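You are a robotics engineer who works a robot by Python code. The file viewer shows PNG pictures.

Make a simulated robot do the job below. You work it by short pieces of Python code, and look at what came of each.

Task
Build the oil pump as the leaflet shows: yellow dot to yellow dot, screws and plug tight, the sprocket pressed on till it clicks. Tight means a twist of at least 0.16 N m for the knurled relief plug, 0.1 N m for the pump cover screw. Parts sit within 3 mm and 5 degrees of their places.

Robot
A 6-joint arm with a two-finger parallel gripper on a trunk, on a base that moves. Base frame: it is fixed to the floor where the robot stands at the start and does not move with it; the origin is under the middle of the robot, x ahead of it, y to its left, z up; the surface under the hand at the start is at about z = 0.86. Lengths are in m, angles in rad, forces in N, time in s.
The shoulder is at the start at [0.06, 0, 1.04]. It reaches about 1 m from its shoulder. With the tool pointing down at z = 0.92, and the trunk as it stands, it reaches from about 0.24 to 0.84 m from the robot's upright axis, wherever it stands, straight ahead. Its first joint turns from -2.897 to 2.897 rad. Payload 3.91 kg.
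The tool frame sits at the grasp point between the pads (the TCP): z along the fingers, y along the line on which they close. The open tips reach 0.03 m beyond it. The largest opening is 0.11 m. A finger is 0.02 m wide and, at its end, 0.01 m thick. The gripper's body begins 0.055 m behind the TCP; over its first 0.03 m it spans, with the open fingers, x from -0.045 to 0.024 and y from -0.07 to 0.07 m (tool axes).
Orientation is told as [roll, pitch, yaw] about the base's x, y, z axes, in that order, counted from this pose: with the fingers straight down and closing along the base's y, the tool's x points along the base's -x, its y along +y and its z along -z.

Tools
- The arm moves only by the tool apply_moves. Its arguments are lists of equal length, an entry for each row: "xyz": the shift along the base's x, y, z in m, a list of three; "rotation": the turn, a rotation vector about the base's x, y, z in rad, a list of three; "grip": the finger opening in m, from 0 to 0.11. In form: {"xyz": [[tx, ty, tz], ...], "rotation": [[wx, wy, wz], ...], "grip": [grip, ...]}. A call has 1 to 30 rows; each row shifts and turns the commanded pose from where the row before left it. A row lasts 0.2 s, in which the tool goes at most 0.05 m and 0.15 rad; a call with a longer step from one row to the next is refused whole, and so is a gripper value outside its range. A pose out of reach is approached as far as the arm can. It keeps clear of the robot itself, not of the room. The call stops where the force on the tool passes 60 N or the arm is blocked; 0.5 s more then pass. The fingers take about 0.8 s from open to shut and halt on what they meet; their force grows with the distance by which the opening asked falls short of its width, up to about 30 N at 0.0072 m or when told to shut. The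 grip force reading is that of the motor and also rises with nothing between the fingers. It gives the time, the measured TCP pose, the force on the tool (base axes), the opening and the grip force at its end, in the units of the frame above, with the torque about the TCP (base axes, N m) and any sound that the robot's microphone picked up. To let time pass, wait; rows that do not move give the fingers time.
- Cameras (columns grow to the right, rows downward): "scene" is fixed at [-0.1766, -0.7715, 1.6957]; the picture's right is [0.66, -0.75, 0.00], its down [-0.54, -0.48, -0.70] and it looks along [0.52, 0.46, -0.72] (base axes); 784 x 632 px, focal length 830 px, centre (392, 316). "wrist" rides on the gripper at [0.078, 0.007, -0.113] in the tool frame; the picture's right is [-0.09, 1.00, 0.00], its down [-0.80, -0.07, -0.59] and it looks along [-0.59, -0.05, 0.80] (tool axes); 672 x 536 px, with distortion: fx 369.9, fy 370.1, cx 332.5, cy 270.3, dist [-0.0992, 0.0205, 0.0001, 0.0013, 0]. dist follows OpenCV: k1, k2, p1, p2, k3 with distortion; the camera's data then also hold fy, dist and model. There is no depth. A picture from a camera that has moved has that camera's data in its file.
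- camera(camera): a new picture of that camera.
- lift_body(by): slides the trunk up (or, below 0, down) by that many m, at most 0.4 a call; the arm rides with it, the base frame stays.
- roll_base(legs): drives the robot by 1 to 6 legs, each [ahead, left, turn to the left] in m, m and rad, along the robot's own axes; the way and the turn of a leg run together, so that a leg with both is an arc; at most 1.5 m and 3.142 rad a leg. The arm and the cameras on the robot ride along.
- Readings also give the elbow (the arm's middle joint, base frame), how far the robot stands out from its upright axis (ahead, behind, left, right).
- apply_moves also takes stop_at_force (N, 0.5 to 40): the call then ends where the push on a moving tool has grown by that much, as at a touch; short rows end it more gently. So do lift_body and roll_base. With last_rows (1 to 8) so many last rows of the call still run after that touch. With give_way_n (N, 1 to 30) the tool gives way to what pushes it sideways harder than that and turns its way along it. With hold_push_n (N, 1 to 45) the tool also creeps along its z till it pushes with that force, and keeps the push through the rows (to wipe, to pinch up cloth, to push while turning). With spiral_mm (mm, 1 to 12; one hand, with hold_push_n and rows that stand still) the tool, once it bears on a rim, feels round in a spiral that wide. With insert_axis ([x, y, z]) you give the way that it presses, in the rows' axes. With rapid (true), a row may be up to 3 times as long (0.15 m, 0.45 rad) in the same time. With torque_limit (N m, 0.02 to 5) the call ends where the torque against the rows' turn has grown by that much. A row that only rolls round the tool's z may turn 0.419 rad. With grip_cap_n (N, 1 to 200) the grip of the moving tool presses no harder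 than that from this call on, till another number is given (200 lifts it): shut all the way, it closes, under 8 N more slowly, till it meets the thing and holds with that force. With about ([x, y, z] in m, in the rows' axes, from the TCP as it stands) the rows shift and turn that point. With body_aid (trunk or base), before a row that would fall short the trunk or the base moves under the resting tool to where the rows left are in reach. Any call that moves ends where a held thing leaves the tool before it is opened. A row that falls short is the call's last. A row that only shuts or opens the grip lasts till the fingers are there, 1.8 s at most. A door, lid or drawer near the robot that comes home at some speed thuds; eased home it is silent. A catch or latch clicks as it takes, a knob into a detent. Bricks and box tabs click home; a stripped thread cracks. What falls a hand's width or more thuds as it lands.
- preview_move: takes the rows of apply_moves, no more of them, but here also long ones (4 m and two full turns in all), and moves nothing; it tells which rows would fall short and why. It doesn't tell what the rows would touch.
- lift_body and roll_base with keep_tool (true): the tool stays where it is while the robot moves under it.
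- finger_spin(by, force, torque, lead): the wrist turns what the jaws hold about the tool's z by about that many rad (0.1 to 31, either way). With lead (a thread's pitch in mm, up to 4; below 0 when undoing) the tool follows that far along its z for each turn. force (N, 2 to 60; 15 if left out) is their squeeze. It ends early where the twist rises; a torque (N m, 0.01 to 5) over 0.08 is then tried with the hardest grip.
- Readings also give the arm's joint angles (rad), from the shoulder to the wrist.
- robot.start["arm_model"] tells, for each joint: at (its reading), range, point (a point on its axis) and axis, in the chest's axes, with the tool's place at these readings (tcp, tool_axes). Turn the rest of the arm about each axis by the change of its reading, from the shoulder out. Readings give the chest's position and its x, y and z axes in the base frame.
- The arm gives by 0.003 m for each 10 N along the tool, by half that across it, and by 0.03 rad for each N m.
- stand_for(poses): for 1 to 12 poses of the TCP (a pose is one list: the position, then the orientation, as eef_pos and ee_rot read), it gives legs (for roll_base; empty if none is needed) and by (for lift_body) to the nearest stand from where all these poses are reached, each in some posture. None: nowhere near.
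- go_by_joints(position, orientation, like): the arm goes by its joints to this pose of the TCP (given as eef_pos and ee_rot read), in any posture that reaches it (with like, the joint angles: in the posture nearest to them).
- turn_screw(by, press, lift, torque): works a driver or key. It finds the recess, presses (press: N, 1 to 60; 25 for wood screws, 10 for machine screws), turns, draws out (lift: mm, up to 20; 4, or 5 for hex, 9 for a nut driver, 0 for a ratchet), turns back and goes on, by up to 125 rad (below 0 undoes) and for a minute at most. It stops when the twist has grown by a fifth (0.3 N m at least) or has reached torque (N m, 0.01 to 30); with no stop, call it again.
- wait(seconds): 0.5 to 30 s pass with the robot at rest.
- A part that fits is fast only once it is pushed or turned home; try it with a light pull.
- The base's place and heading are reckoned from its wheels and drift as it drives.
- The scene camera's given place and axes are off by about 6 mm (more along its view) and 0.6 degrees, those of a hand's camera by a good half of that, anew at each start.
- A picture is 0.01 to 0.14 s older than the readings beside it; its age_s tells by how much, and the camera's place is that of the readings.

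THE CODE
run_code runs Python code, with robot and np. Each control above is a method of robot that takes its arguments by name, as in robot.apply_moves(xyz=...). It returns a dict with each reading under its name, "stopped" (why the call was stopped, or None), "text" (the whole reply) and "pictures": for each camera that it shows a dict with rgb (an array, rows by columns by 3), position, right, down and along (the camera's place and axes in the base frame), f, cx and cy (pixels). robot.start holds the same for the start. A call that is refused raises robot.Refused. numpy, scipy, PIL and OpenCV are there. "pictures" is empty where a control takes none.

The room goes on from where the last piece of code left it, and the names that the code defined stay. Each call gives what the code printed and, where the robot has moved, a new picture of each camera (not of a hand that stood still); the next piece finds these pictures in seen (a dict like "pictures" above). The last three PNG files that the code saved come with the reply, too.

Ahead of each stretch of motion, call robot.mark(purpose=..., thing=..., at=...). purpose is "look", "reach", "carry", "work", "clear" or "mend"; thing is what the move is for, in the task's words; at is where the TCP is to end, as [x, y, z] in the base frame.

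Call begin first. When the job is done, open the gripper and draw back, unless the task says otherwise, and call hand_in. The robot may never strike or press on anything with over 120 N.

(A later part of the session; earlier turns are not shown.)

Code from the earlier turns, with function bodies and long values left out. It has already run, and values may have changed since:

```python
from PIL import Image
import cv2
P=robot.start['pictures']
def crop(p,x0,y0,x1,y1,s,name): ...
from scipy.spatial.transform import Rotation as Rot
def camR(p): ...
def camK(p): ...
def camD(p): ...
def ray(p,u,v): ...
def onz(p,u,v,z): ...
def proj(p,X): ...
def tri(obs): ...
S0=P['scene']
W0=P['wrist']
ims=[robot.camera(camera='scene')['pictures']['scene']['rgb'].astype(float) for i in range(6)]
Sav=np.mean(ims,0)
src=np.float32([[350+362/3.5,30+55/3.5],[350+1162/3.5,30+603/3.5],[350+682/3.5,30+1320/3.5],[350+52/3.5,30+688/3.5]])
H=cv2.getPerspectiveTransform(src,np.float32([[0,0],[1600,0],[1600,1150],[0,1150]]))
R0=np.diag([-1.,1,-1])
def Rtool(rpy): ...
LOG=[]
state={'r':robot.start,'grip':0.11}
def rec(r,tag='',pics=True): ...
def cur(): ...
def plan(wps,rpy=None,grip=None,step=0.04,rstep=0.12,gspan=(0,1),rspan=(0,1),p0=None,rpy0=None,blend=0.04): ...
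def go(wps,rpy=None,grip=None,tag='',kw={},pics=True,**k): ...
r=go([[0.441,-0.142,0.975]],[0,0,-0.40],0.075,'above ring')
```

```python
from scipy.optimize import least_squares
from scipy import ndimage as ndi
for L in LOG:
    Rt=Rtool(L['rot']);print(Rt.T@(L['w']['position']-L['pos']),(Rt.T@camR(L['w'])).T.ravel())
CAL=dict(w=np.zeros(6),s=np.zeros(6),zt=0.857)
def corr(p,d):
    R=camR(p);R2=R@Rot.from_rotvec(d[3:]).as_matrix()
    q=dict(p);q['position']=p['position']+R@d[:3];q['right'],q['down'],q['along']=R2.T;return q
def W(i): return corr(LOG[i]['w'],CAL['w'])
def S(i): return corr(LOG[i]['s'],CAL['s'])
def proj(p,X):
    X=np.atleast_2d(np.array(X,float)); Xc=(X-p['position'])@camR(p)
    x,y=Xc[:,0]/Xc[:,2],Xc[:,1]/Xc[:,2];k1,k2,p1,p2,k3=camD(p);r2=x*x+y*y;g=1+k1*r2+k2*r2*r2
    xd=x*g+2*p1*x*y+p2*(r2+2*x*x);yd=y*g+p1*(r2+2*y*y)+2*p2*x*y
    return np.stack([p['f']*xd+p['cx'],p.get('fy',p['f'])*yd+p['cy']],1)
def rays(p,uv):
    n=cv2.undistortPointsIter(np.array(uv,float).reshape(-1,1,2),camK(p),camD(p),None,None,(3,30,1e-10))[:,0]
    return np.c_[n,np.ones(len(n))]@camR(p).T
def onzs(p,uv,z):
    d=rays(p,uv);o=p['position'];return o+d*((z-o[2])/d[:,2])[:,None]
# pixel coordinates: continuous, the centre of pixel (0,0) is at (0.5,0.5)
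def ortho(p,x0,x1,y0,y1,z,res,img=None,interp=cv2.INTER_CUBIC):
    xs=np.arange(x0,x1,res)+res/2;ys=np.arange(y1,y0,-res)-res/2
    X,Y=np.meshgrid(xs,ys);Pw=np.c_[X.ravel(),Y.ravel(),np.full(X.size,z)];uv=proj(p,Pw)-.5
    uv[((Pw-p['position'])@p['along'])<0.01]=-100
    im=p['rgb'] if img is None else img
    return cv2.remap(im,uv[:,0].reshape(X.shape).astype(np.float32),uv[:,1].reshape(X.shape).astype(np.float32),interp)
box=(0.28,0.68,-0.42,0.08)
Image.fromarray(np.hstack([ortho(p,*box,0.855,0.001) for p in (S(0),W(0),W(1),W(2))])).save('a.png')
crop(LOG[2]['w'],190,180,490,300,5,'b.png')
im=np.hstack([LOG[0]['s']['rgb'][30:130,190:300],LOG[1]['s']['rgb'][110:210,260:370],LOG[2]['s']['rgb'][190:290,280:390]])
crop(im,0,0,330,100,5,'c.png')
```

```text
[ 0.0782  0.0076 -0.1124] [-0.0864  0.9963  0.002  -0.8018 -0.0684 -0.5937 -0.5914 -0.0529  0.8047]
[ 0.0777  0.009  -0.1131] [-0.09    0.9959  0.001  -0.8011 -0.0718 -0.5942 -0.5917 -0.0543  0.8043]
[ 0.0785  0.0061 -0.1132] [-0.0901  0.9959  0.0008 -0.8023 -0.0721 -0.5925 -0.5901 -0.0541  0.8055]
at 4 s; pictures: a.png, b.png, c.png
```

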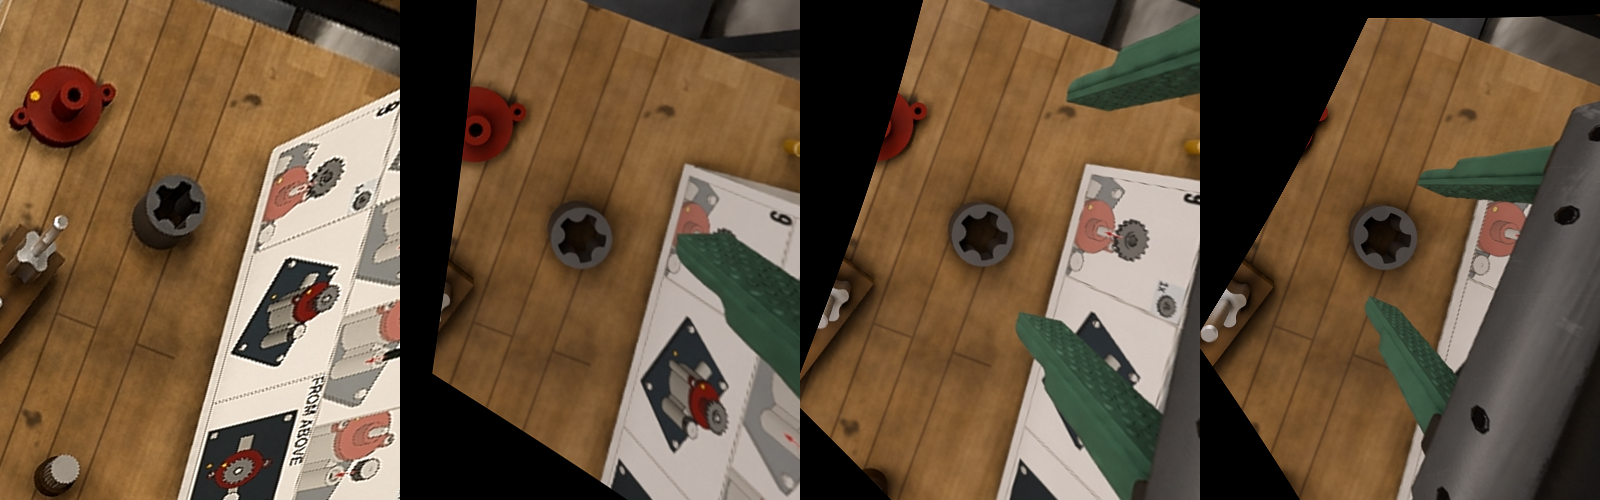

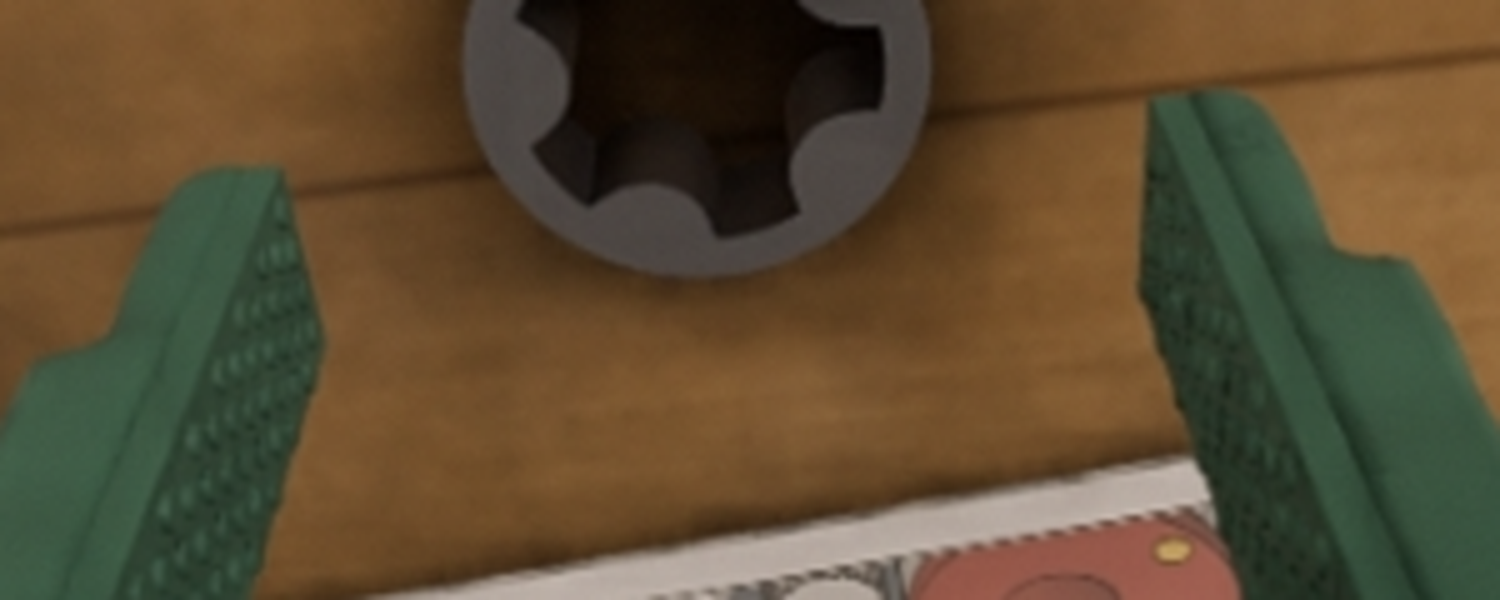

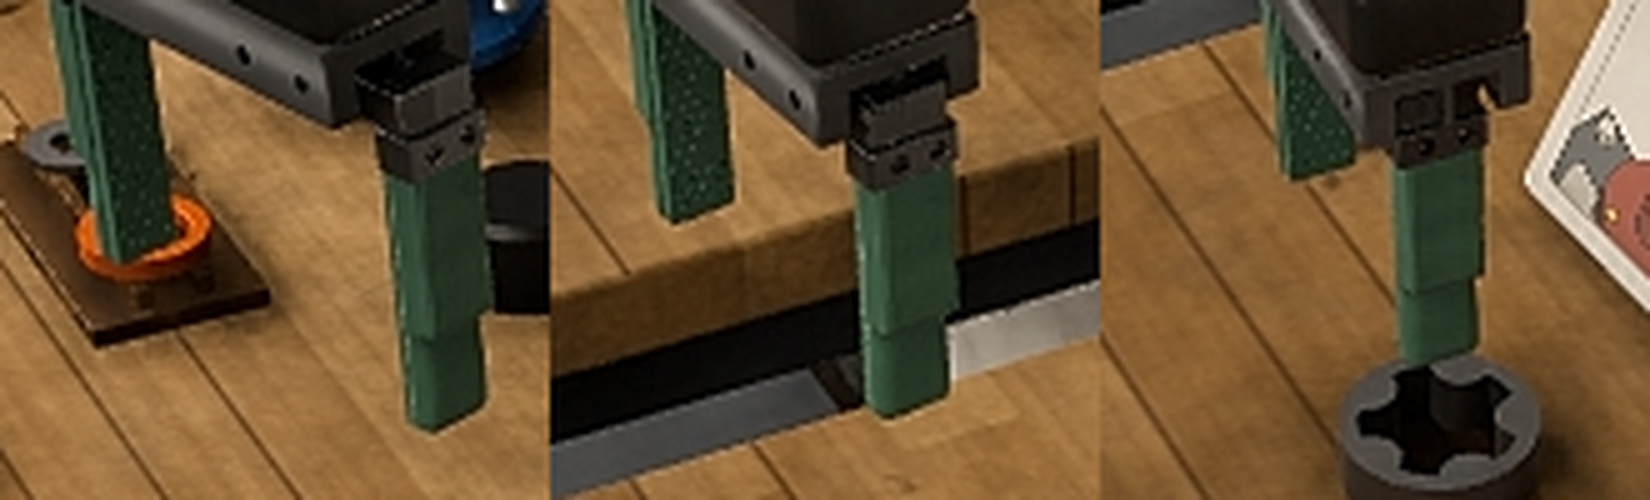

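```python
def woodmask(p):
    a=p['rgb'].astype(float);a=cv2.GaussianBlur(a,(0,0),1.5)
    R_,G_,B_=a[...,0],a[...,1],a[...,2]
    m=(R_>78)&(G_/np.maximum(R_,1)>0.6)&(G_/np.maximum(R_,1)<0.8)&(B_/np.maximum(R_,1)>0.27)&(B_/np.maximum(R_,1)<0.55)
    m=ndi.binary_closing(m,iterations=2)
    return ndi.binary_erosion(m,iterations=5)
def hp(im,m,s1=1.2,s2=5):
    g=np.log(im.astype(np.float32).mean(2)+5);m=m.astype(np.float32)
    f=lambda s:cv2.GaussianBlur(g*m,(0,0),s)/(cv2.GaussianBlur(m,(0,0),s)+1e-4)
    return (f(s1)-f(s2))*m
def prep(p,box,z,res):
    m=ortho(p,*box,z,res,img=woodmask(p).astype(np.uint8),interp=cv2.INTER_NEAREST)>0
    return hp(ortho(p,*box,z,res),m),m
def match(pa,pb,box,z,res=0.001,srch=8,h=16,off=(0,0),stride=16):
    A,ma=prep(pa,box,z,res);B,mb=prep(pb,box,z,res);out=[]
    gy,gx=np.gradient(A)
    for i in range(h+srch+25,A.shape[0]-h-srch-25,stride):
        for j in range(h+srch+25,A.shape[1]-h-srch-25,stride):
            i2,j2=i+off[1],j+off[0]
            if ma[i-h:i+h,j-h:j+h].mean()<0.97 or mb[i2-h:i2+h,j2-h:j2+h].mean()<0.97: continue
            T=A[i-h:i+h,j-h:j+h];C=cv2.matchTemplate(B[i2-h-srch:i2+h+srch,j2-h-srch:j2+h+srch],T,cv2.TM_CCOEFF_NORMED)
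            a,b=np.unravel_index(C.argmax(),C.shape)
            if C[a,b]<0.75 or a in(0,2*srch) or b in (0,2*srch): continue
            c=C[a-1:a+2,b-1:b+2];g=np.array([c[1,2]-c[1,0],c[2,1]-c[0,1]])/2
            hxy=(c[2,2]+c[0,0]-c[0,2]-c[2,0])/4
            Hh=-np.array([[c[1,2]+c[1,0]-2*c[1,1],hxy],[hxy,c[2,1]+c[0,1]-2*c[1,1]]])
            if np.linalg.eigvalsh(Hh)[0]<=1e-4: continue
            d=np.linalg.solve(Hh,g)
            if abs(d).max()>1.5: continue
            G=np.c_[gx[i-h:i+h,j-h:j+h].ravel(),-gy[i-h:i+h,j-h:j+h].ravel()];M=G.T@G;w,V=np.linalg.eigh(M)
            Wm=np.diag([min(1,1.5*w[0]/w[1]),1])@V.T
            Xa=[box[0]+j*res,box[3]-i*res,z];Xb=[box[0]+(j2+b-srch+d[0])*res,box[3]-(i2+a-srch+d[1])*res,z]
            out.append((proj(pa,Xa)[0],proj(pb,Xb)[0],Wm))
    return [np.array(x) for x in zip(*out)] if out else None
def cam(k,cal): return corr(LOG[0]['s'],cal['s']) if k=='s' else corr(LOG[k]['w'],cal['w'])
box=(0.22,0.72,-0.48,0.14)
MT={}
for a,b,off in [(0,1,(0,0)),(1,2,(0,0)),(0,2,(0,0)),('s',0,(15,12)),('s',1,(15,12)),('s',2,(15,12))]:
    MT[a,b]=match(cam(a,CAL),cam(b,CAL),box,0.855,off=off)
    m=MT[a,b];d=(onzs(cam(b,CAL),m[1],.855)-onzs(cam(a,CAL),m[0],.855))[:,:2]*1000
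    print(a,b,len(m[0]),np.median(d,0),d.std(0))
CT_p=np.mean([Rtool(L['rot']).T@(L['w']['position']-L['pos']) for L in LOG],0)
CT_R=Rot.from_matrix([Rtool(L['rot']).T@camR(L['w']) for L in LOG]).mean().as_matrix()
def toolcam(d,i=0):
    p=dict(LOG[i]['w']);p['position']=CT_p;p['right'],p['down'],p['along']=CT_R.T;return corr(p,d)
tips=np.array([[190+281/5,180+168/5],[190+326/5,180+345/5],[190+1149/5,180+97/5],[190+1138/5,180+285/5]])
g=0.0749/2
print(proj(toolcam(np.zeros(6)),[[.01,-g,.03],[-.01,-g,.03],[.01,g,.03],[-.01,g,.03]]),tips)
def res(x):
    cal=dict(w=x[:6],s=x[6:12]);z=x[12];o=[x[:3]/.0025,x[3:6]/.005,x[6:9]/np.array([.005,.005,.01]),x[9:12]/.008,[(z-.86)/.01]]
    for (a,b),m in MT.items():
        d=(onzs(cam(b,cal),m[1],z)-onzs(cam(a,cal),m[0],z))[:,:2]
        o.append(np.einsum('nij,nj->ni',m[2],d).ravel()/0.0003)
    return np.concatenate(o)
f=least_squares(res,np.r_[np.zeros(12),.855],loss='soft_l1',x_scale=.001)
print(f.x,np.sqrt(np.diag(np.linalg.inv(f.jac.T@f.jac))),np.median(abs(f.fun[13:]))*.3,f.fun[13:].std()*.3)
print(proj(toolcam(f.x[:6]),[[.01,-g,.03],[-.01,-g,.03],[.01,g,.03],[-.01,g,.03]]))
```

```text
0 1 160 [ 0.5591 -1.0222] [0.3232 0.5121]
1 2 146 [ 0.2657 -2.4049] [0.4239 0.3724]
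0 2 129 [ 1.1698 -3.561 ] [0.6583 0.3113]
s 0 169 [ 14.6042 -10.7041] [1.3262 2.4251]
s 1 182 [16.2086 -9.6533] [1.1874 2.2502]
s 2 158 [ 16.6299 -12.6773] [0.9377 2.4576]
[[242.8347 207.5325]
 [252.6124 246.4999]
 [418.4205 193.2237]
 [416.506  234.1335]] [[246.2 213.6]
 [255.2 249. ]
 [419.8 199.4]
 [417.6 237. ]]
[ 0.0041 -0.017  -0.002  -0.0196 -0.0007 -0.0013 -0.0041 -0.0028  0.0201 -0.0021  0.0104 -0.0101  0.8504] [0.0005 0.0025 0.0031 0.0007 0.0009 0.0008 0.0008 0.0028 0.003  0.0007 0.0008 0.001  0.0039] 0.0837667038227283 0.18049387549989038
[[234.5766 240.066 ]
 [245.0723 276.0015]
 [408.3639 227.0025]
 [406.8529 264.8766]]
at 4 s; pictures: none, as the robot has not moved
```

```python
for L in LOG:
    Rt=camR(L['w'])@CT_R.T; print('tool from cam',L['w']['position']-Rt@CT_p,Rot.from_matrix(Rt@R0).as_euler('xyz'),'read',L['pos'],L['rot'])
def eefcam(i):
    L=LOG[i];Rt=Rtool(L['rot']);p=dict(L['w']);p['position']=L['pos']+Rt@CT_p;p['right'],p['down'],p['along']=(Rt@CT_R).T;return p
for mode in ('cam','eef'):
    base=[LOG[i]['w'] if mode=='cam' else eefcam(i) for i in range(3)]
    def cams(x):
        c={i:corr(corr(base[i],x[13+6*i:19+6*i]),x[:6]) for i in range(3)};c['s']=corr(LOG[0]['s'],x[6:12]);return c
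    def res(x):
        c=cams(x);z=x[12];o=[x[:3]/.0025,x[3:6]/.005,x[6:9]/np.array([.005,.005,.01]),x[9:12]/.008,[(z-.86)/.01],(x[13:].reshape(-1,6)/np.r_[[.0007]*3,[.002]*3]).ravel()]
        for (a,b),m in MT.items():
            d=(onzs(c[b],m[1],z)-onzs(c[a],m[0],z))[:,:2]
            e=np.einsum('nij,nj->ni',m[2],d).ravel()/0.0003
            o.append(np.sign(e)*np.sqrt(np.log1p(e*e)))
        return np.concatenate(o)
    f=least_squares(res,np.r_[np.zeros(12),.855,np.zeros(18)],x_scale=.001)
    print(mode,f.x[:13],np.sqrt(np.diag(np.linalg.inv(f.jac.T@f.jac)))[:13],f.x[13:].reshape(-1,6),np.median(abs(f.fun[31:]))*.3,(f.fun[:31]**2).sum(),sep='\n')
    print(proj(toolcam(f.x[:6]),[[.01,-g,.03],[-.01,-g,.03],[.01,g,.03],[-.01,g,.03]])-tips)
r=robot.camera(camera='wrist');print(r['text'],r.keys(),r['pictures']['wrist']['position'],LOG[2]['w']['position'],seen['wrist']['position'],state['r']['pictures']['wrist']['position'])
```

```text
tool from cam [0.438  0.0076 1.1381] [ 0.0003 -0.0012  0.0024] read [0.438  0.0074 1.1386] [ 0.001 -0.001  0.   ]
tool from cam [ 0.4402 -0.0998  1.0721] [-0.0018 -0.0019 -0.2171] read [ 0.4394 -0.101   1.0718] [-0.002 -0.001 -0.216]
tool from cam [ 0.4408 -0.1424  0.9737] [-0.0025  0.0001 -0.4023] read [ 0.4419 -0.1412  0.9735] [-0.003 -0.001 -0.401]
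cam
[-0.0012 -0.0035 -0.0036 -0.0077 -0.0028  0.002   0.0042 -0.0004  0.014   0.0023  0.0107 -0.0079  0.8567]
[0.0019 0.002  0.0022 0.0016 0.0023 0.0029 0.0031 0.0023 0.0046 0.0007 0.0025 0.0026 0.0027]
[[-0.0005  0.0004 -0.0005 -0.0001 -0.0007  0.001 ]
 [-0.0006 -0.0002  0.0004 -0.0005 -0.0004  0.0006]
 [ 0.001  -0.0005 -0.0001 -0.0006  0.0006 -0.0013]]
0.030073208125004084
18.67087937720698
[[2.1538 0.4485]
 [2.6091 2.671 ]
 [0.6505 0.4724]
 [0.8924 2.3964]]
eef
[-0.0014 -0.002  -0.0024 -0.0077 -0.0029  0.0024  0.006  -0.0002  0.0121  0.0024  0.011  -0.0077  0.8559]
[0.0019 0.002  0.0022 0.0016 0.0023 0.0029 0.0031 0.0023 0.0046 0.0007 0.0025 0.0026 0.0027]
[[-0.0007  0.0002 -0.0003 -0.0002  0.0001 -0.0013]
 [ 0.0008  0.0003  0.0004 -0.0016 -0.0006  0.0018]
 [-0.0002 -0.0006 -0.0003  0.0005  0.     -0.0001]]
0.029704575508350244
16.700629478043734
[[ 2.0759 -3.3753]
 [ 2.5958 -0.6647]
 [ 1.7585 -3.6039]
 [ 1.9443 -1.1589]]
Traceback (most recent call last):
  File "code7", line 20, in <module>
    r=robot.camera(camera='wrist');print(r['text'],r.keys(),r['pictures']['wrist']['position'],LOG[2]['w']['position'],seen['wrist']['position'],state['r']['pictures']['wrist']['position'])
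                                                                                                                                                 ~~~~~~~~~~~~~~~~~~~~~~^^^^^^^^^
KeyError: 'wrist'
at 4 s; pictures: none, as the robot has not moved
```

```python
VAR={'he':np.zeros(6),'s':f.x[6:12].copy(),'z':np.array([.8565]),'tip':np.array([.0095,.03,0.])}
BLK={}
def C(k,V=None):
    V=VAR if V is None else V
    return corr(LOG[0]['s'],V['s']) if k=='s' else corr(LOG[k]['w'],V[k])
def S(i=-1): return corr(LOG[i]['s'],VAR['s'])
def W(i=-1): return C(i%len(LOG))
def toolpose(i=-1,V=None):
    V=VAR if V is None else V
    i%=len(LOG);c=C(i,V);t=toolcam(V['he']);Rt=camR(c)@camR(t).T;return c['position']-Rt@t['position'],Rt
def TC(i=-1): return toolcam(VAR['he'],i)
def rob(e): return np.sign(e)*np.sqrt(np.log1p(e*e))
BLK['pri']=(['he','s','z','tip'],lambda V:np.r_[V['he'][:3]/.0025,V['he'][3:]/.005,V['s'][:3]/np.array([.005,.005,.012]),V['s'][3:]/.008,(V['z']-.86)/.01,(V['tip']-[.01,.03,0])/[.001,.001,.0005]],False)
TIPS=[(0.075,tips)]
def tipres(V):
    o=[];w,z,dg=V['tip']
    for gap,t in TIPS:
        g=gap/2+dg;o.append(((proj(toolcam(V['he']),[[w,-g,z],[-w,-g,z],[w,g,z],[-w,g,z]])-t)/0.7).ravel())
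    return np.concatenate(o)
BLK['tips']=(['he','tip'],tipres,False)
def addprior(i):
    VAR[i]=VAR['he'].copy();L=LOG[i]
    Ra=camR(L['w'])@CT_R.T;pa=L['w']['position']-Ra@CT_p;Rb=Rtool(L['rot']);pm=(pa+L['pos'])/2;Rm=Rot.from_matrix([Ra,Rb]).mean().as_matrix()
    L['pm'],L['Rm']=pm,Rm
    def fn(V):
        p,R=toolpose(i,V);return np.r_[(p-pm)/.0004,Rot.from_matrix(R@Rm.T).as_rotvec()/.0009]
    BLK['v',i]=([i,'he'],fn,False)
def addpair(a,b,m):
    def fn(V):
        z=V['z'][0];d=(onzs(C(b,V),m[1],z)-onzs(C(a,V),m[0],z))[:,:2]
        return np.einsum('nij,nj->ni',m[2],d).ravel()/(0.0003 if 's' in (a,b) else 0.00015)
    BLK['m',a,b]=([a,b,'z'],fn,True)
def solve(it=4,free=None,verbose=True):
    keys=[k for k in VAR if free is None or k in free];idx={};n=0
    for k in keys: idx[k]=n;n+=len(VAR[k])
    for _ in range(it):
        H=np.eye(n)*1e-2;b=np.zeros(n)
        for name,(ks,fn,robust) in BLK.items():
            ks=[k for k in ks if k in idx]
            if not ks: continue
            e=fn(VAR);J=[];cols=[]
            for k in ks:
                for j in range(len(VAR[k])):
                    V=dict(VAR);V[k]=VAR[k].copy();V[k][j]+=1e-6;J.append((fn(V)-e)/1e-6);cols.append(idx[k]+j)
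            J=np.array(J).T;w=1/(1+e*e) if robust else np.ones(len(e))
            H[np.ix_(cols,cols)]+=J.T@(J*w[:,None]);b[cols]+=J.T@(w*e)
        d=-np.linalg.solve(H,b)
        for k in keys: VAR[k]=VAR[k]+d[idx[k]:idx[k]+len(VAR[k])]
    sd=np.sqrt(np.diag(np.linalg.inv(H)))
    global SD;SD={k:sd[idx[k]:idx[k]+len(VAR[k])] for k in keys}
    if verbose and free is None: print('he',VAR['he'],'sd',SD['he'],'z',VAR['z'],SD['z'],'tip',VAR['tip'],'s',VAR['s'])
for i in range(3): addprior(i)
for i in range(3): VAR[i]=f.x[:6].copy()
for (a,b),m in MT.items(): addpair(a,b,m)
solve(12)
def show(i=-1):
    p,R=toolpose(i);e=Rot.from_matrix(R@R0).as_euler('xyz');print('view',i%len(LOG),'tool',p,e,'minus reading',(p-LOG[i]['pm'])*1000);return p,e
for i in range(3): show(i)
def grid(p,c,half,z,px=700,circles=(),pts=()):
    res=2*half/px;im=ortho(p,c[0]-half,c[0]+half-1e-9,c[1]-half+1e-9,c[1]+half,z,res)[:px,:px]
    im=(255*(im/255.)**0.7).astype(np.uint8).copy()
    T=lambda x,y:(int(round(((x-c[0]+half)/res-.5)*16)),int(round(((c[1]+half-y)/res-.5)*16)))
    st=0.005 if half<=.02 else .01
    for x in np.arange(np.ceil((c[0]-half)/st)*st,c[0]+half,st):
        u=T(x,0)[0]//16;cv2.line(im,(u,0),(u,10),(255,255,255),1);cv2.putText(im,f'{x*1000:.0f}',(u-14,24),0,.42,(255,255,255),1,cv2.LINE_AA)
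        for y in np.arange(np.ceil((c[1]-half)/st)*st,c[1]+half,st): cv2.circle(im,T(x,y),16,(0,255,255),-1,cv2.LINE_AA,4)
    for y in np.arange(np.ceil((c[1]-half)/st)*st,c[1]+half,st):
        v=T(0,y)[1]//16;cv2.line(im,(0,v),(10,v),(255,255,255),1);cv2.putText(im,f'{y*1000:.0f}',(12,v+4),0,.42,(255,255,255),1,cv2.LINE_AA)
    for x,y,r in circles: cv2.circle(im,T(x,y),int(r/res*16),(0,255,0),1,cv2.LINE_AA,4)
    for x,y in pts: cv2.circle(im,T(x,y),20,(255,0,255),-1,cv2.LINE_AA,4)
    return im
def save(ims,name): Image.fromarray(np.hstack(ims)).save(name)
X,e=tri([(W(0),181.7,137.3),(W(1),282,157),(W(2),329.2,192.3),(S(0),348,275.3)]);print(X,e)
save([grid(p,X,.035,X[2],520,[(X[0],X[1],.0275)]) for p in (S(0),W(1),W(2))],'a.png')
```

```text
he [-0.0006 -0.0029 -0.0036 -0.0082 -0.0021  0.0007] sd [0.0003 0.0006 0.0015 0.001  0.0015 0.0018] z [0.8567] [0.0018] tip [0.0095 0.0301 0.0003] s [ 0.0061 -0.0012  0.0131  0.0022  0.0095 -0.009 ]
view 0 tool [0.438  0.0069 1.1388] [ 0.0004 -0.0007  0.0013] minus reading [-0.003  -0.5439  0.4509]
view 1 tool [ 0.4402 -0.1004  1.0717] [-0.0018 -0.0022 -0.2177] minus reading [ 0.3865 -0.0309 -0.2503]
view 2 tool [ 0.4409 -0.1412  0.9734] [-0.0027 -0.0003 -0.4007] minus reading [-0.421   0.5938 -0.1901]
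[ 0.4541 -0.1521  0.8739] [array([0.2473, 0.3774]), array([ 0.01  , -0.1337]), array([-0.5187,  0.5889]), array([-0.333 ,  0.1578])]
at 4 s; pictures: a.png
```

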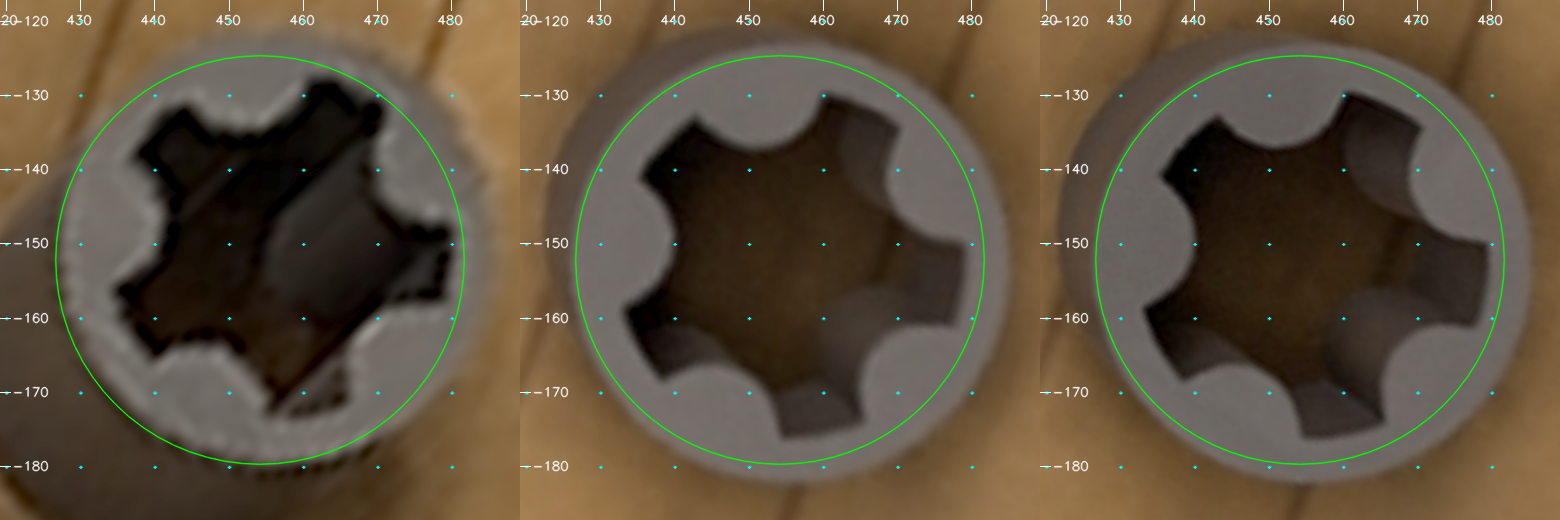

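```python
def edges(p,Xf,ts,srch=3,thr=4):
    im=cv2.GaussianBlur(p['rgb'].astype(np.float32),(0,0),0.6);out=[]
    u=proj(p,Xf(ts));u2=proj(p,Xf(ts+1e-3));t=u2-u;t/=np.linalg.norm(t,axis=1)[:,None];n=np.c_[t[:,1],-t[:,0]]
    s=np.arange(-srch-.5,srch+.51,.125)
    for k in range(len(ts)):
        q=u[k]+s[:,None]*n[k]-.5
        if q.min()<1 or q[:,0].max()>im.shape[1]-2 or q[:,1].max()>im.shape[0]-2: continue
        pr=np.stack([ndi.map_coordinates(im[...,c],[q[:,1],q[:,0]],order=1) for c in range(3)],1)
        gr=ndi.gaussian_filter1d(np.linalg.norm(pr[8:]-pr[:-8],axis=1),3);j=gr.argmax()
        if gr[j]<thr or j in (0,len(gr)-1): continue
        out.append((ts[k],u[k]+s[j+4]*n[k],n[k]))
    return [np.array(x) for x in zip(*out)] if out else None
def circ(c): return lambda t:np.c_[c[0]+c[3]*np.cos(t),c[1]+c[3]*np.sin(t),np.full(len(t),c[2])]
def fitcircle(ps,c0,fix=(),srch=(4,2.5,1.5),arcs=None,n=72,thr=4,ret=False,quiet=False):
    c=np.array(c0,float);fr=[i for i in range(4) if i not in fix]
    for sr in srch:
        E=[]
        for k,p in enumerate(ps):
            a=arcs[k] if arcs and arcs[k] else [(0,360)]
            ts=np.concatenate([np.radians(np.arange(a0,a1,360/n)) for a0,a1 in a]);E.append(edges(p,circ(c),ts,sr,thr))
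        def rs(x):
            cc=c.copy();cc[fr]=x
            return np.concatenate([((proj(p,circ(cc)(e[0]))-e[1])*e[2]).sum(1) for p,e in zip(ps,E) if e])
        ff=least_squares(rs,c[fr],loss='cauchy',f_scale=.3 if sr<3 else 1,x_scale=.001);c[fr]=ff.x
    if not quiet: print('circle mm',np.round(c*1000,2),'med res px %.2f n %d'%(np.median(abs(ff.fun)),len(ff.fun)))
    return (c,E) if ret else c
ring=fitcircle([W(0),W(1),W(2),S(0)],[.454,-.1522,.877,.0293])
save([grid(p,ring,.035,ring[2],520,[ring[[0,1,3]]]) for p in (S(0),W(1),W(2))],'a.png')
s=S(0)
for n_,(u,v,z) in dict(cover=(246,283,.863),shaft=(300,322,.93),s1=(307.5,377,.885),s2=(311.5,402,.885),spring=(316.5,431,.885),plug=(438.5,413,.88),body=(513.5,514,.925),relief=(547.5,558,.925),spr=(660,491,.872),tip=(553,463,.86),butt=(670,378,.872),lf1=(365,227,.857),lf2=(545,407,.857),lf3=(652,346,.857),p1=(410,498.5,.865),p2=(512,451,.865),p3=(612,582.5,.865)).items():
    print(n_,onz(s,u,v,z))
c=onz(s,513.5,514,.925)
save([grid(s,c+[0,-.01,0],.07,.925,750),grid(s,c,.13,.865,750)],'b.png')
rect=cv2.warpPerspective(Sav,H,(1600,1150),flags=cv2.INTER_LANCZOS4).clip(0,255)
crop((255*(rect/255)**.75),420,110,1180,400,2,'c.png')
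```

```text
circle mm [ 454.77 -151.94  876.24   29.17] med res px 0.12 n 286
cover [ 0.3527 -0.0467  0.863 ]
shaft [ 0.3086 -0.2096  0.93  ]
s1 [ 0.2762 -0.2522  0.885 ]
s2 [ 0.2515 -0.2843  0.885 ]
spring [ 0.2247 -0.3198  0.885 ]
plug [ 0.3457 -0.4083  0.88  ]
body [ 0.2672 -0.5701  0.925 ]
relief [ 0.2492 -0.6247  0.925 ]
spr [ 0.4337 -0.6637  0.872 ]
tip [ 0.3918 -0.5479  0.86  ]
butt [ 0.5939 -0.5903  0.872 ]
lf1 [ 0.5653 -0.083   0.857 ]
lf2 [ 0.4579 -0.4922  0.857 ]
lf3 [ 0.6426 -0.5413  0.857 ]
p1 [ 0.2387 -0.4547  0.865 ]
p2 [ 0.3699 -0.503   0.865 ]
p3 [ 0.3038 -0.6801  0.865 ]
at 4 s; pictures: a.png, b.png, c.png
```

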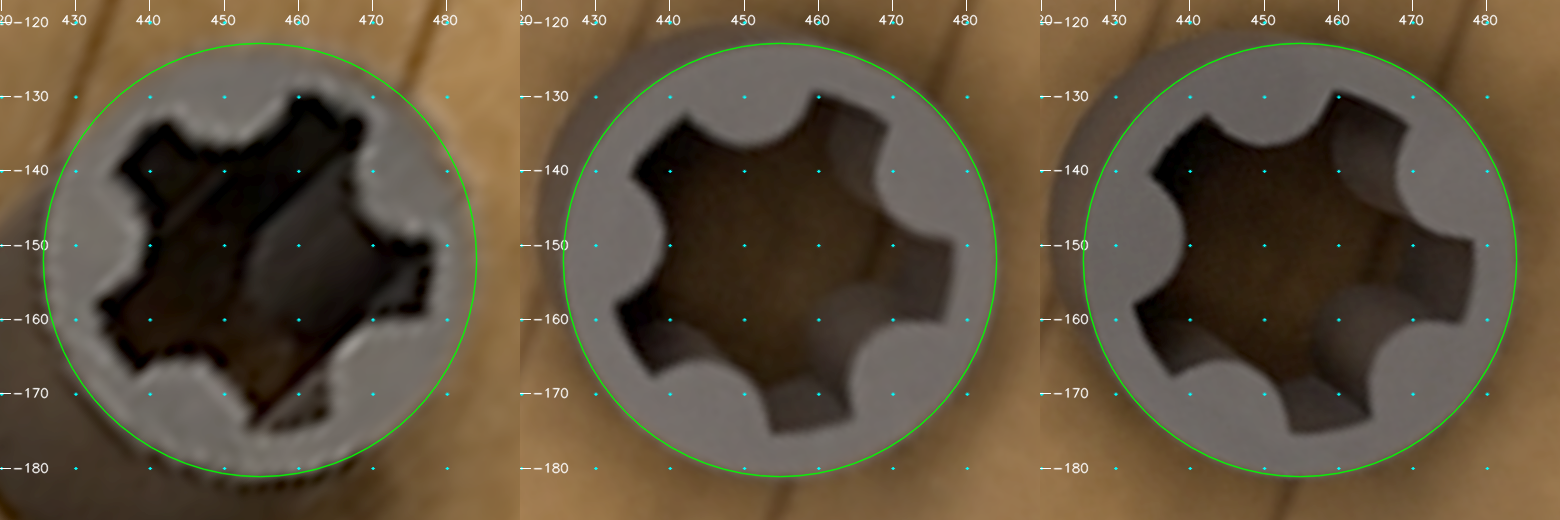

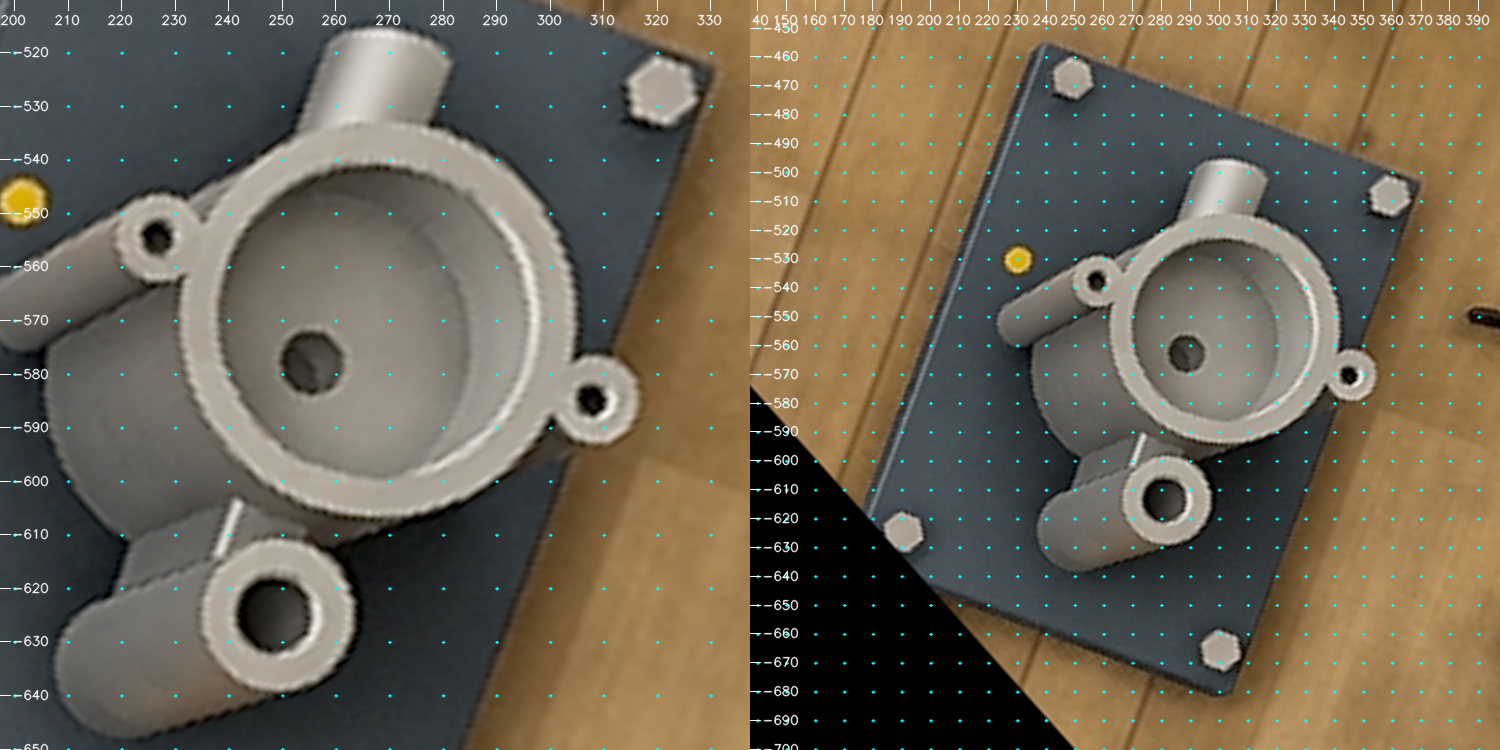

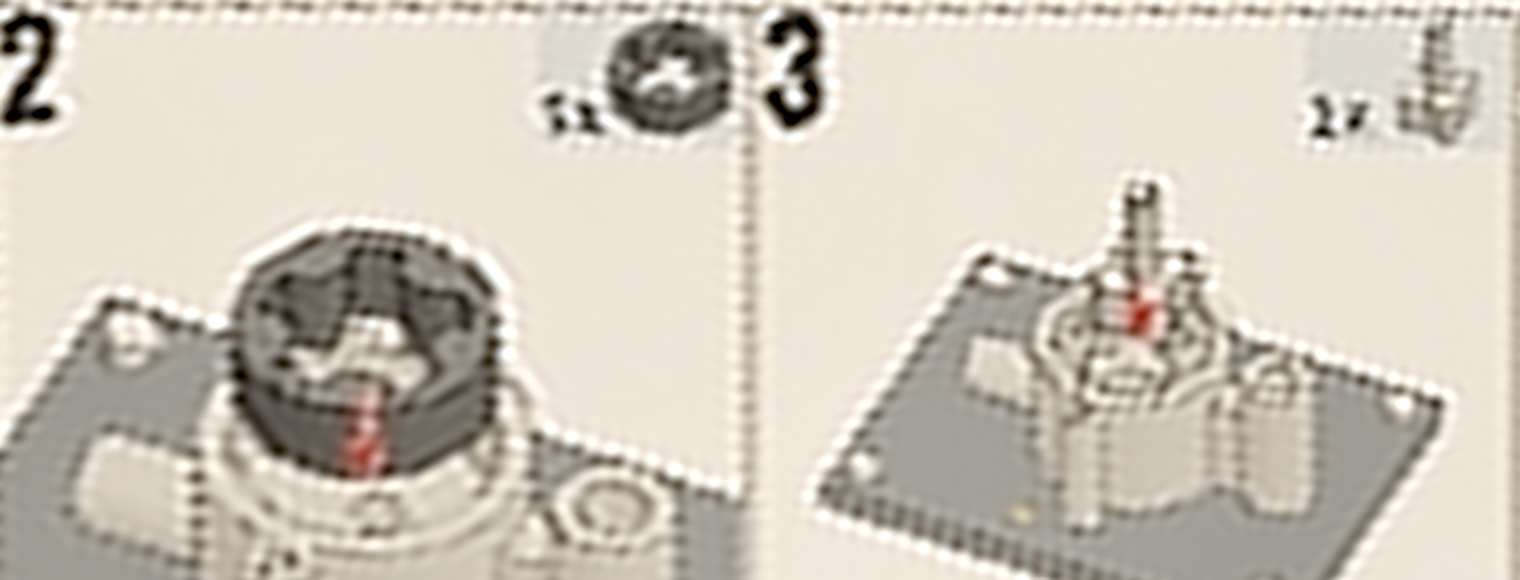

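```python
def localize(i=-1,nn=4,full=False,verbose=True):
    i%=len(LOG)
    if i not in VAR: addprior(i)
    z=VAR['z'][0];c=W(i);ctr=onz(c,336,150,z);hh=min(.3,max(.2,(c['position'][2]-z)*1.0));box=(ctr[0]-hh,ctr[0]+hh,ctr[1]-hh,ctr[1]+hh)
    oth=[j for j in range(len(LOG)) if j in VAR and j!=i and not LOG[j].get('nomatch')]
    oth=sorted(oth,key=lambda j:np.linalg.norm(onz(W(j),336,150,z)-ctr)+.5*abs(W(j)['position'][2]-c['position'][2]))[:nn]
    cnt={}
    for j in ['s']+oth:
        m=match(C(j),c,box,z,stride=20)
        if m and len(m[0])>=5: addpair(j,i,m);cnt[j]=len(m[0])
    solve(10,free=[i])
    if full: solve(4,verbose=verbose)
    if verbose: print('matches',{j:(n,round(float(np.median(abs(BLK['m',j,i][1](VAR)))),2)) for j,n in cnt.items()})
    return show(i)
def cur():
    i=len(LOG)-1
    if np.allclose(LOG[i]['pos'],state['r']['eef_pos']):
        if i not in VAR: addprior(i);solve(3,free=[i])
        p,R=toolpose(i);return p,Rot.from_matrix(R@R0).as_euler('xyz')
    return np.array(state['r']['eef_pos'],float),np.array(state['r']['ee_rot'],float)
def grip(g,tag='',n=1,**kw):
    r=robot.apply_moves(xyz=[[0,0,0]]*n,rotation=[[0,0,0]]*n,grip=[g]*n,**kw);state['grip']=g;return rec(r,tag)
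r=go([[ring[0],ring[1],.935],[ring[0],ring[1],.898]],[0,0,-.40],None,'at ring',step=.025)
localize(full=True)
ring=fitcircle([W(1),W(2),W(3),S(0)],ring)
```

```text
[3] at ring t=5.1 pos=[0.455, -0.1516, 0.8986] rot=[0.005, 0.002, -0.4] F=[-0.5, 1.0, 0.4] T=[0.01, 0.01, -0.02] gap=0.0749 gf=0.1 stopped=None
   extra {"joints allow a turn about the tool's z of": [2.793, -3.142]}
he [-0.0007 -0.003  -0.0039 -0.0086 -0.0019  0.0003] sd [0.0003 0.0006 0.0015 0.0009 0.0014 0.0018] z [0.8581] [0.0016] tip [0.0095 0.0302 0.0004] s [ 0.0059 -0.0024  0.0158  0.0022  0.0092 -0.0095]
matches {'s': (34, 0.1), 2: (34, 0.29), 1: (34, 0.23), 0: (35, 0.3)}
view 3 tool [ 0.4547 -0.152   0.8987] [ 0.0052  0.0024 -0.4006] minus reading [-0.2897  0.026  -0.428 ]
circle mm [ 454.47 -151.6   877.71   29.06] med res px 0.12 n 284
at 5 s; pictures: scene, wrist
```

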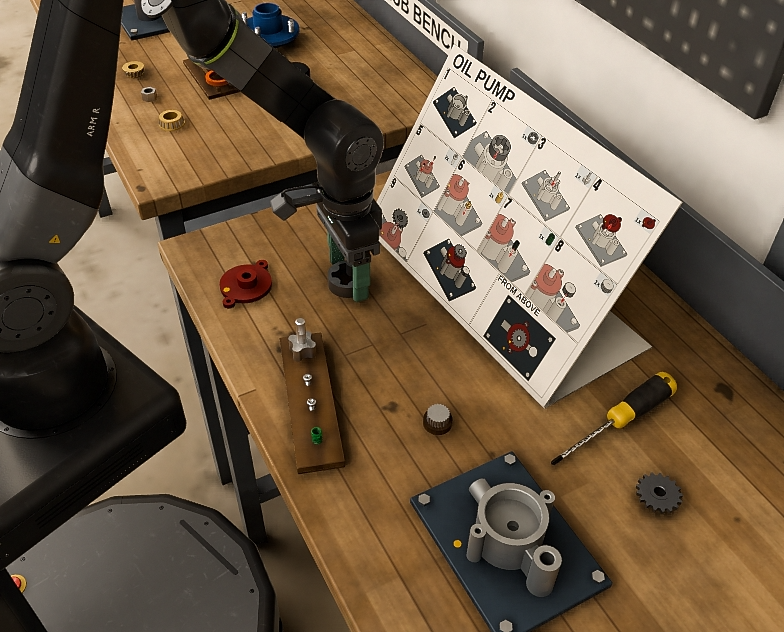

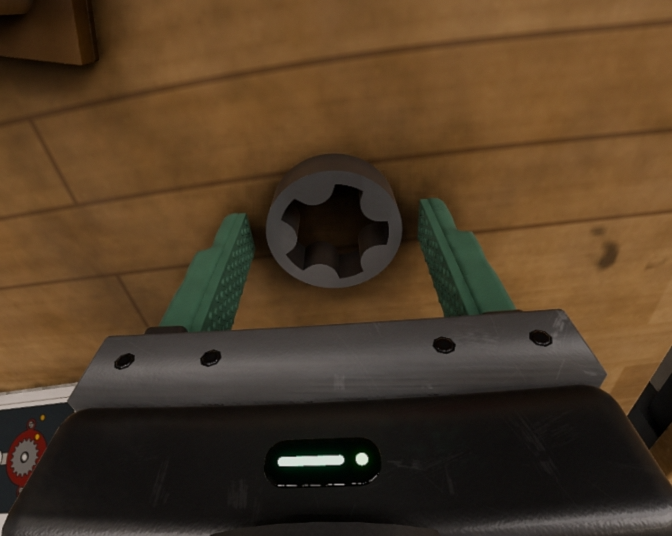

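```python
r=grip(0.045,'ring gripped');LOG[-1]['nomatch']=True
localize()
robot.mark(purpose='carry',thing='outer rotor',at=[0.268,-0.570,0.948])
r=go([[.4547,-.152,.98],[.405,-.262,1.03]],[0,0,-.72],None,'carry ring 1',rspan=(.2,1),blend=.05)
localize()
r=go([[.315,-.46,1.035]],[0,0,-1.25],None,'carry ring 2')
localize(full=True)
save([LOG[-2]['w']['rgb'],LOG[-3]['w']['rgb']],'a.png')
```

```text
[4] ring gripped t=6.1 pos=[0.4547, -0.1517, 0.8987] rot=[0.005, 0.004, -0.4] F=[-0.4, 0.8, 0.2] T=[0.02, 0.01, -0.03] gap=0.0573 gf=30.0 stopped=None
   extra {'mean force': [0.01, 0.21, 0.15], "joints allow a turn about the tool's z of": [2.793, -3.142]}
matches {'s': (37, 0.1), 3: (33, 0.13), 2: (35, 0.15), 1: (39, 0.16), 0: (40, 0.16)}
view 4 tool [ 0.454  -0.1523  0.8993] [ 0.0061  0.0028 -0.4006] minus reading [0.0179 0.4276 0.2034]
[5] carry ring 1 t=8.4 pos=[0.408, -0.2609, 1.0287] rot=[-0.004, 0.006, -0.719] F=[0.8, -0.3, -2.6] T=[-0.01, 0.01, 0.04] gap=0.0573 gf=29.7 stopped=None
   extra {"joints allow a turn about the tool's z of": [2.793, -3.142]}
matches {'s': (55, 0.08), 2: (23, 0.15), 1: (40, 0.19), 3: (10, 0.13), 0: (27, 0.22)}
view 5 tool [ 0.4071 -0.2609  1.0295] [-0.0025  0.0042 -0.7174] minus reading [-0.3284  0.1736  0.2629]
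[6] carry ring 2 t=10.6 pos=[0.3157, -0.46, 1.0329] rot=[0.0, -0.003, -1.258] F=[-0.2, 0.0, -2.1] T=[0.05, 0.01, -0.01] gap=0.0573 gf=30.6 stopped=None
   extra {"joints allow a turn about the tool's z of": [2.618, -3.316]}
he [-0.0009 -0.0029 -0.0041 -0.0084 -0.0006 -0.0007] sd [0.0002 0.0006 0.0013 0.0007 0.0009 0.001 ] z [0.8581] [0.0015] tip [0.0095 0.0302 0.0004] s [ 0.0067 -0.0018  0.0162  0.0027  0.0086 -0.0106]
matches {'s': (50, 0.1), 5: (8, 0.19), 2: (12, 0.26), 1: (12, 0.23)}
view 6 tool [ 0.3142 -0.4606  1.0339] [ 0.0011 -0.0037 -1.2567] minus reading [-0.0778  0.1075  0.5998]
at 11 s; pictures: scene, wrist, a.png
```

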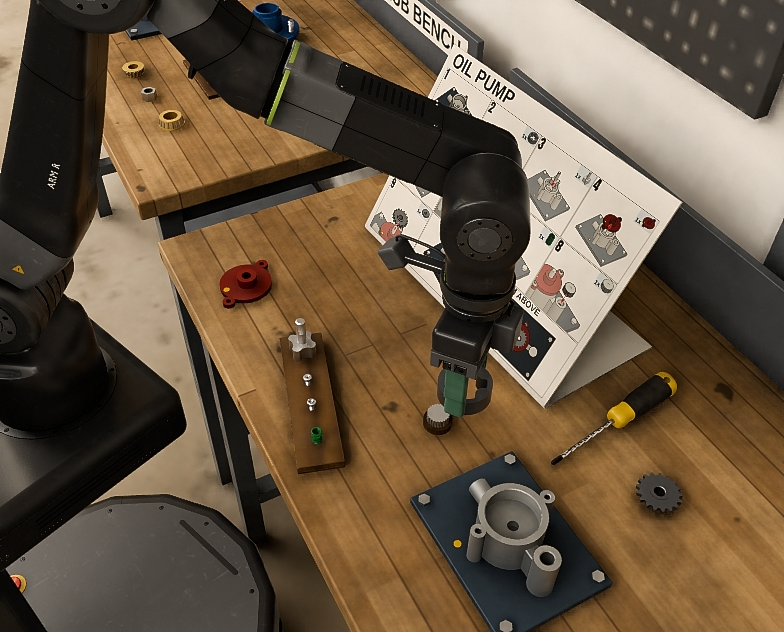

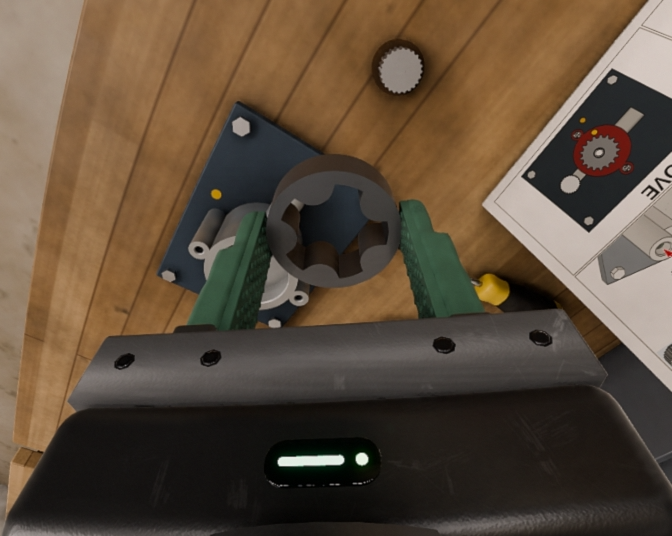

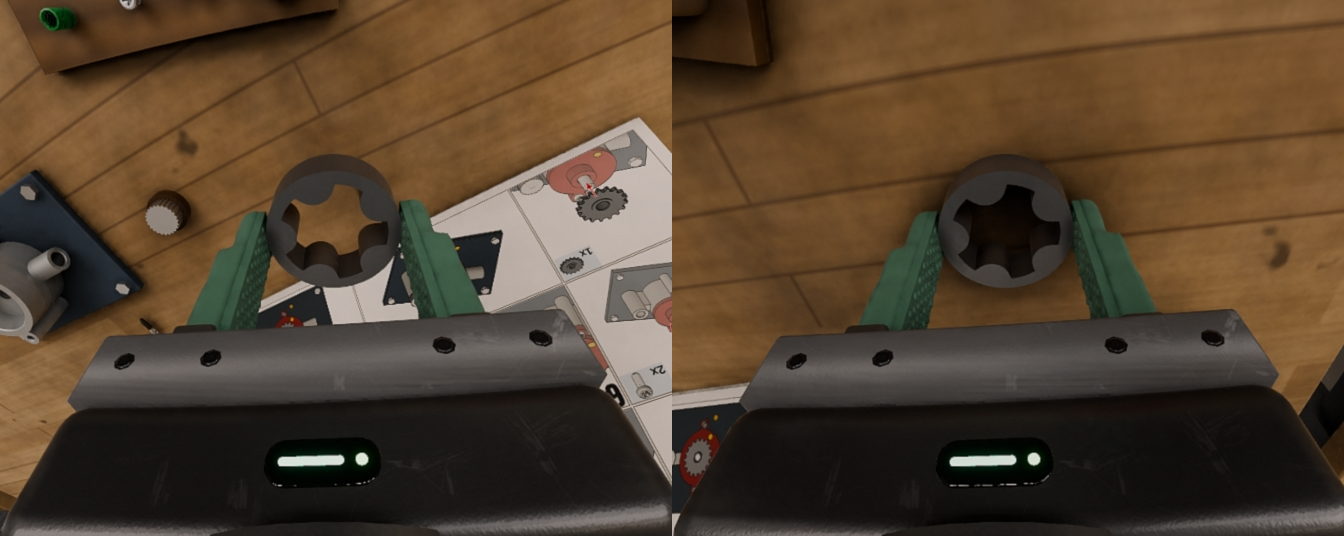

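```python
b1,e=tri([(W(6),199,249.5),(S(0),477.7,530.6)]);print(b1,e)
b2,e=tri([(W(6),299.5,298.5),(S(0),547.4,496.8),(W(5),31,338.5)]);print(b2,e)
b1=fitcircle([W(6),S(0)],np.r_[b1,.008],srch=(2,1.5),arcs=[[(20,300)],[(20,300)]])
b2=fitcircle([W(6),S(0),W(5)],np.r_[b2,.008],srch=(2,1.5),arcs=[[(-160,120)]]*3)
hc=(b1+b2)/2
ho=fitcircle([S(0)],np.r_[hc[:3],.037],fix=[2]);hi=fitcircle([S(0)],np.r_[hc[:3],.0305],fix=[2],srch=(2,1.5))
print(hc,np.linalg.norm(b1[:2]-b2[:2]),np.degrees(np.arctan2(*(b2-b1)[[1,0]])))
save([grid(p,hc,.06,hc[2],520,[x[[0,1,3]] for x in (b1,b2,ho)]) for p in (S(0),W(5),W(6))],'a.png')
ring=fitcircle([W(1),W(2),W(3),S(0)],ring)
for i in (3,4):
    p,R=toolpose(i);print(R.T@(ring[:3]-p))
rt=R.T@(ring[:3]-p)
for i in (3,4,6): rh=fitcircle([TC(i)],np.r_[rt,.029],fix=[2])
p,R=toolpose(6);X=p+R@rh[:3]
save([grid(S(6),X,.05,X[2],600,[(X[0],X[1],.029)]),grid(S(6),X,.05,X[2]-.02,600,[(X[0],X[1],.029)])],'b.png')
crop(LOG[6]['w'],510,60,672,240,6,'c.png')
```

```text
[ 0.2312 -0.5509  0.9197] [array([0.0898, 0.0967]), array([-0.0906,  0.0261])]
[ 0.3132 -0.5818  0.9199] [array([-0.3892,  0.0228]), array([ 0.1197, -0.1653]), array([ 0.2416, -0.0846])]
circle mm [ 231.24 -551.5   920.04    8.1 ] med res px 0.11 n 110
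circle mm [ 312.88 -581.63  920.04    8.12] med res px 0.12 n 159
circle mm [ 272.22 -566.6   920.04   37.09] med res px 0.12 n 67
circle mm [ 271.2  -566.7   920.04   29.3 ] med res px 0.10 n 72
[ 0.2721 -0.5666  0.92    0.0081] 0.08702837106902671 -20.25720254690124
circle mm [ 454.39 -151.64  877.7    29.06] med res px 0.12 n 284
[0.0004 0.0001 0.0208]
[-0.0001  0.0006  0.0214]
circle mm [-0.02  0.07 21.44 29.23] med res px 0.11 n 71
circle mm [-0.05 -0.06 21.44 29.09] med res px 0.12 n 68
circle mm [-0.04 -0.   21.44 29.07] med res px 0.13 n 63
at 11 s; pictures: a.png, b.png, c.png
```

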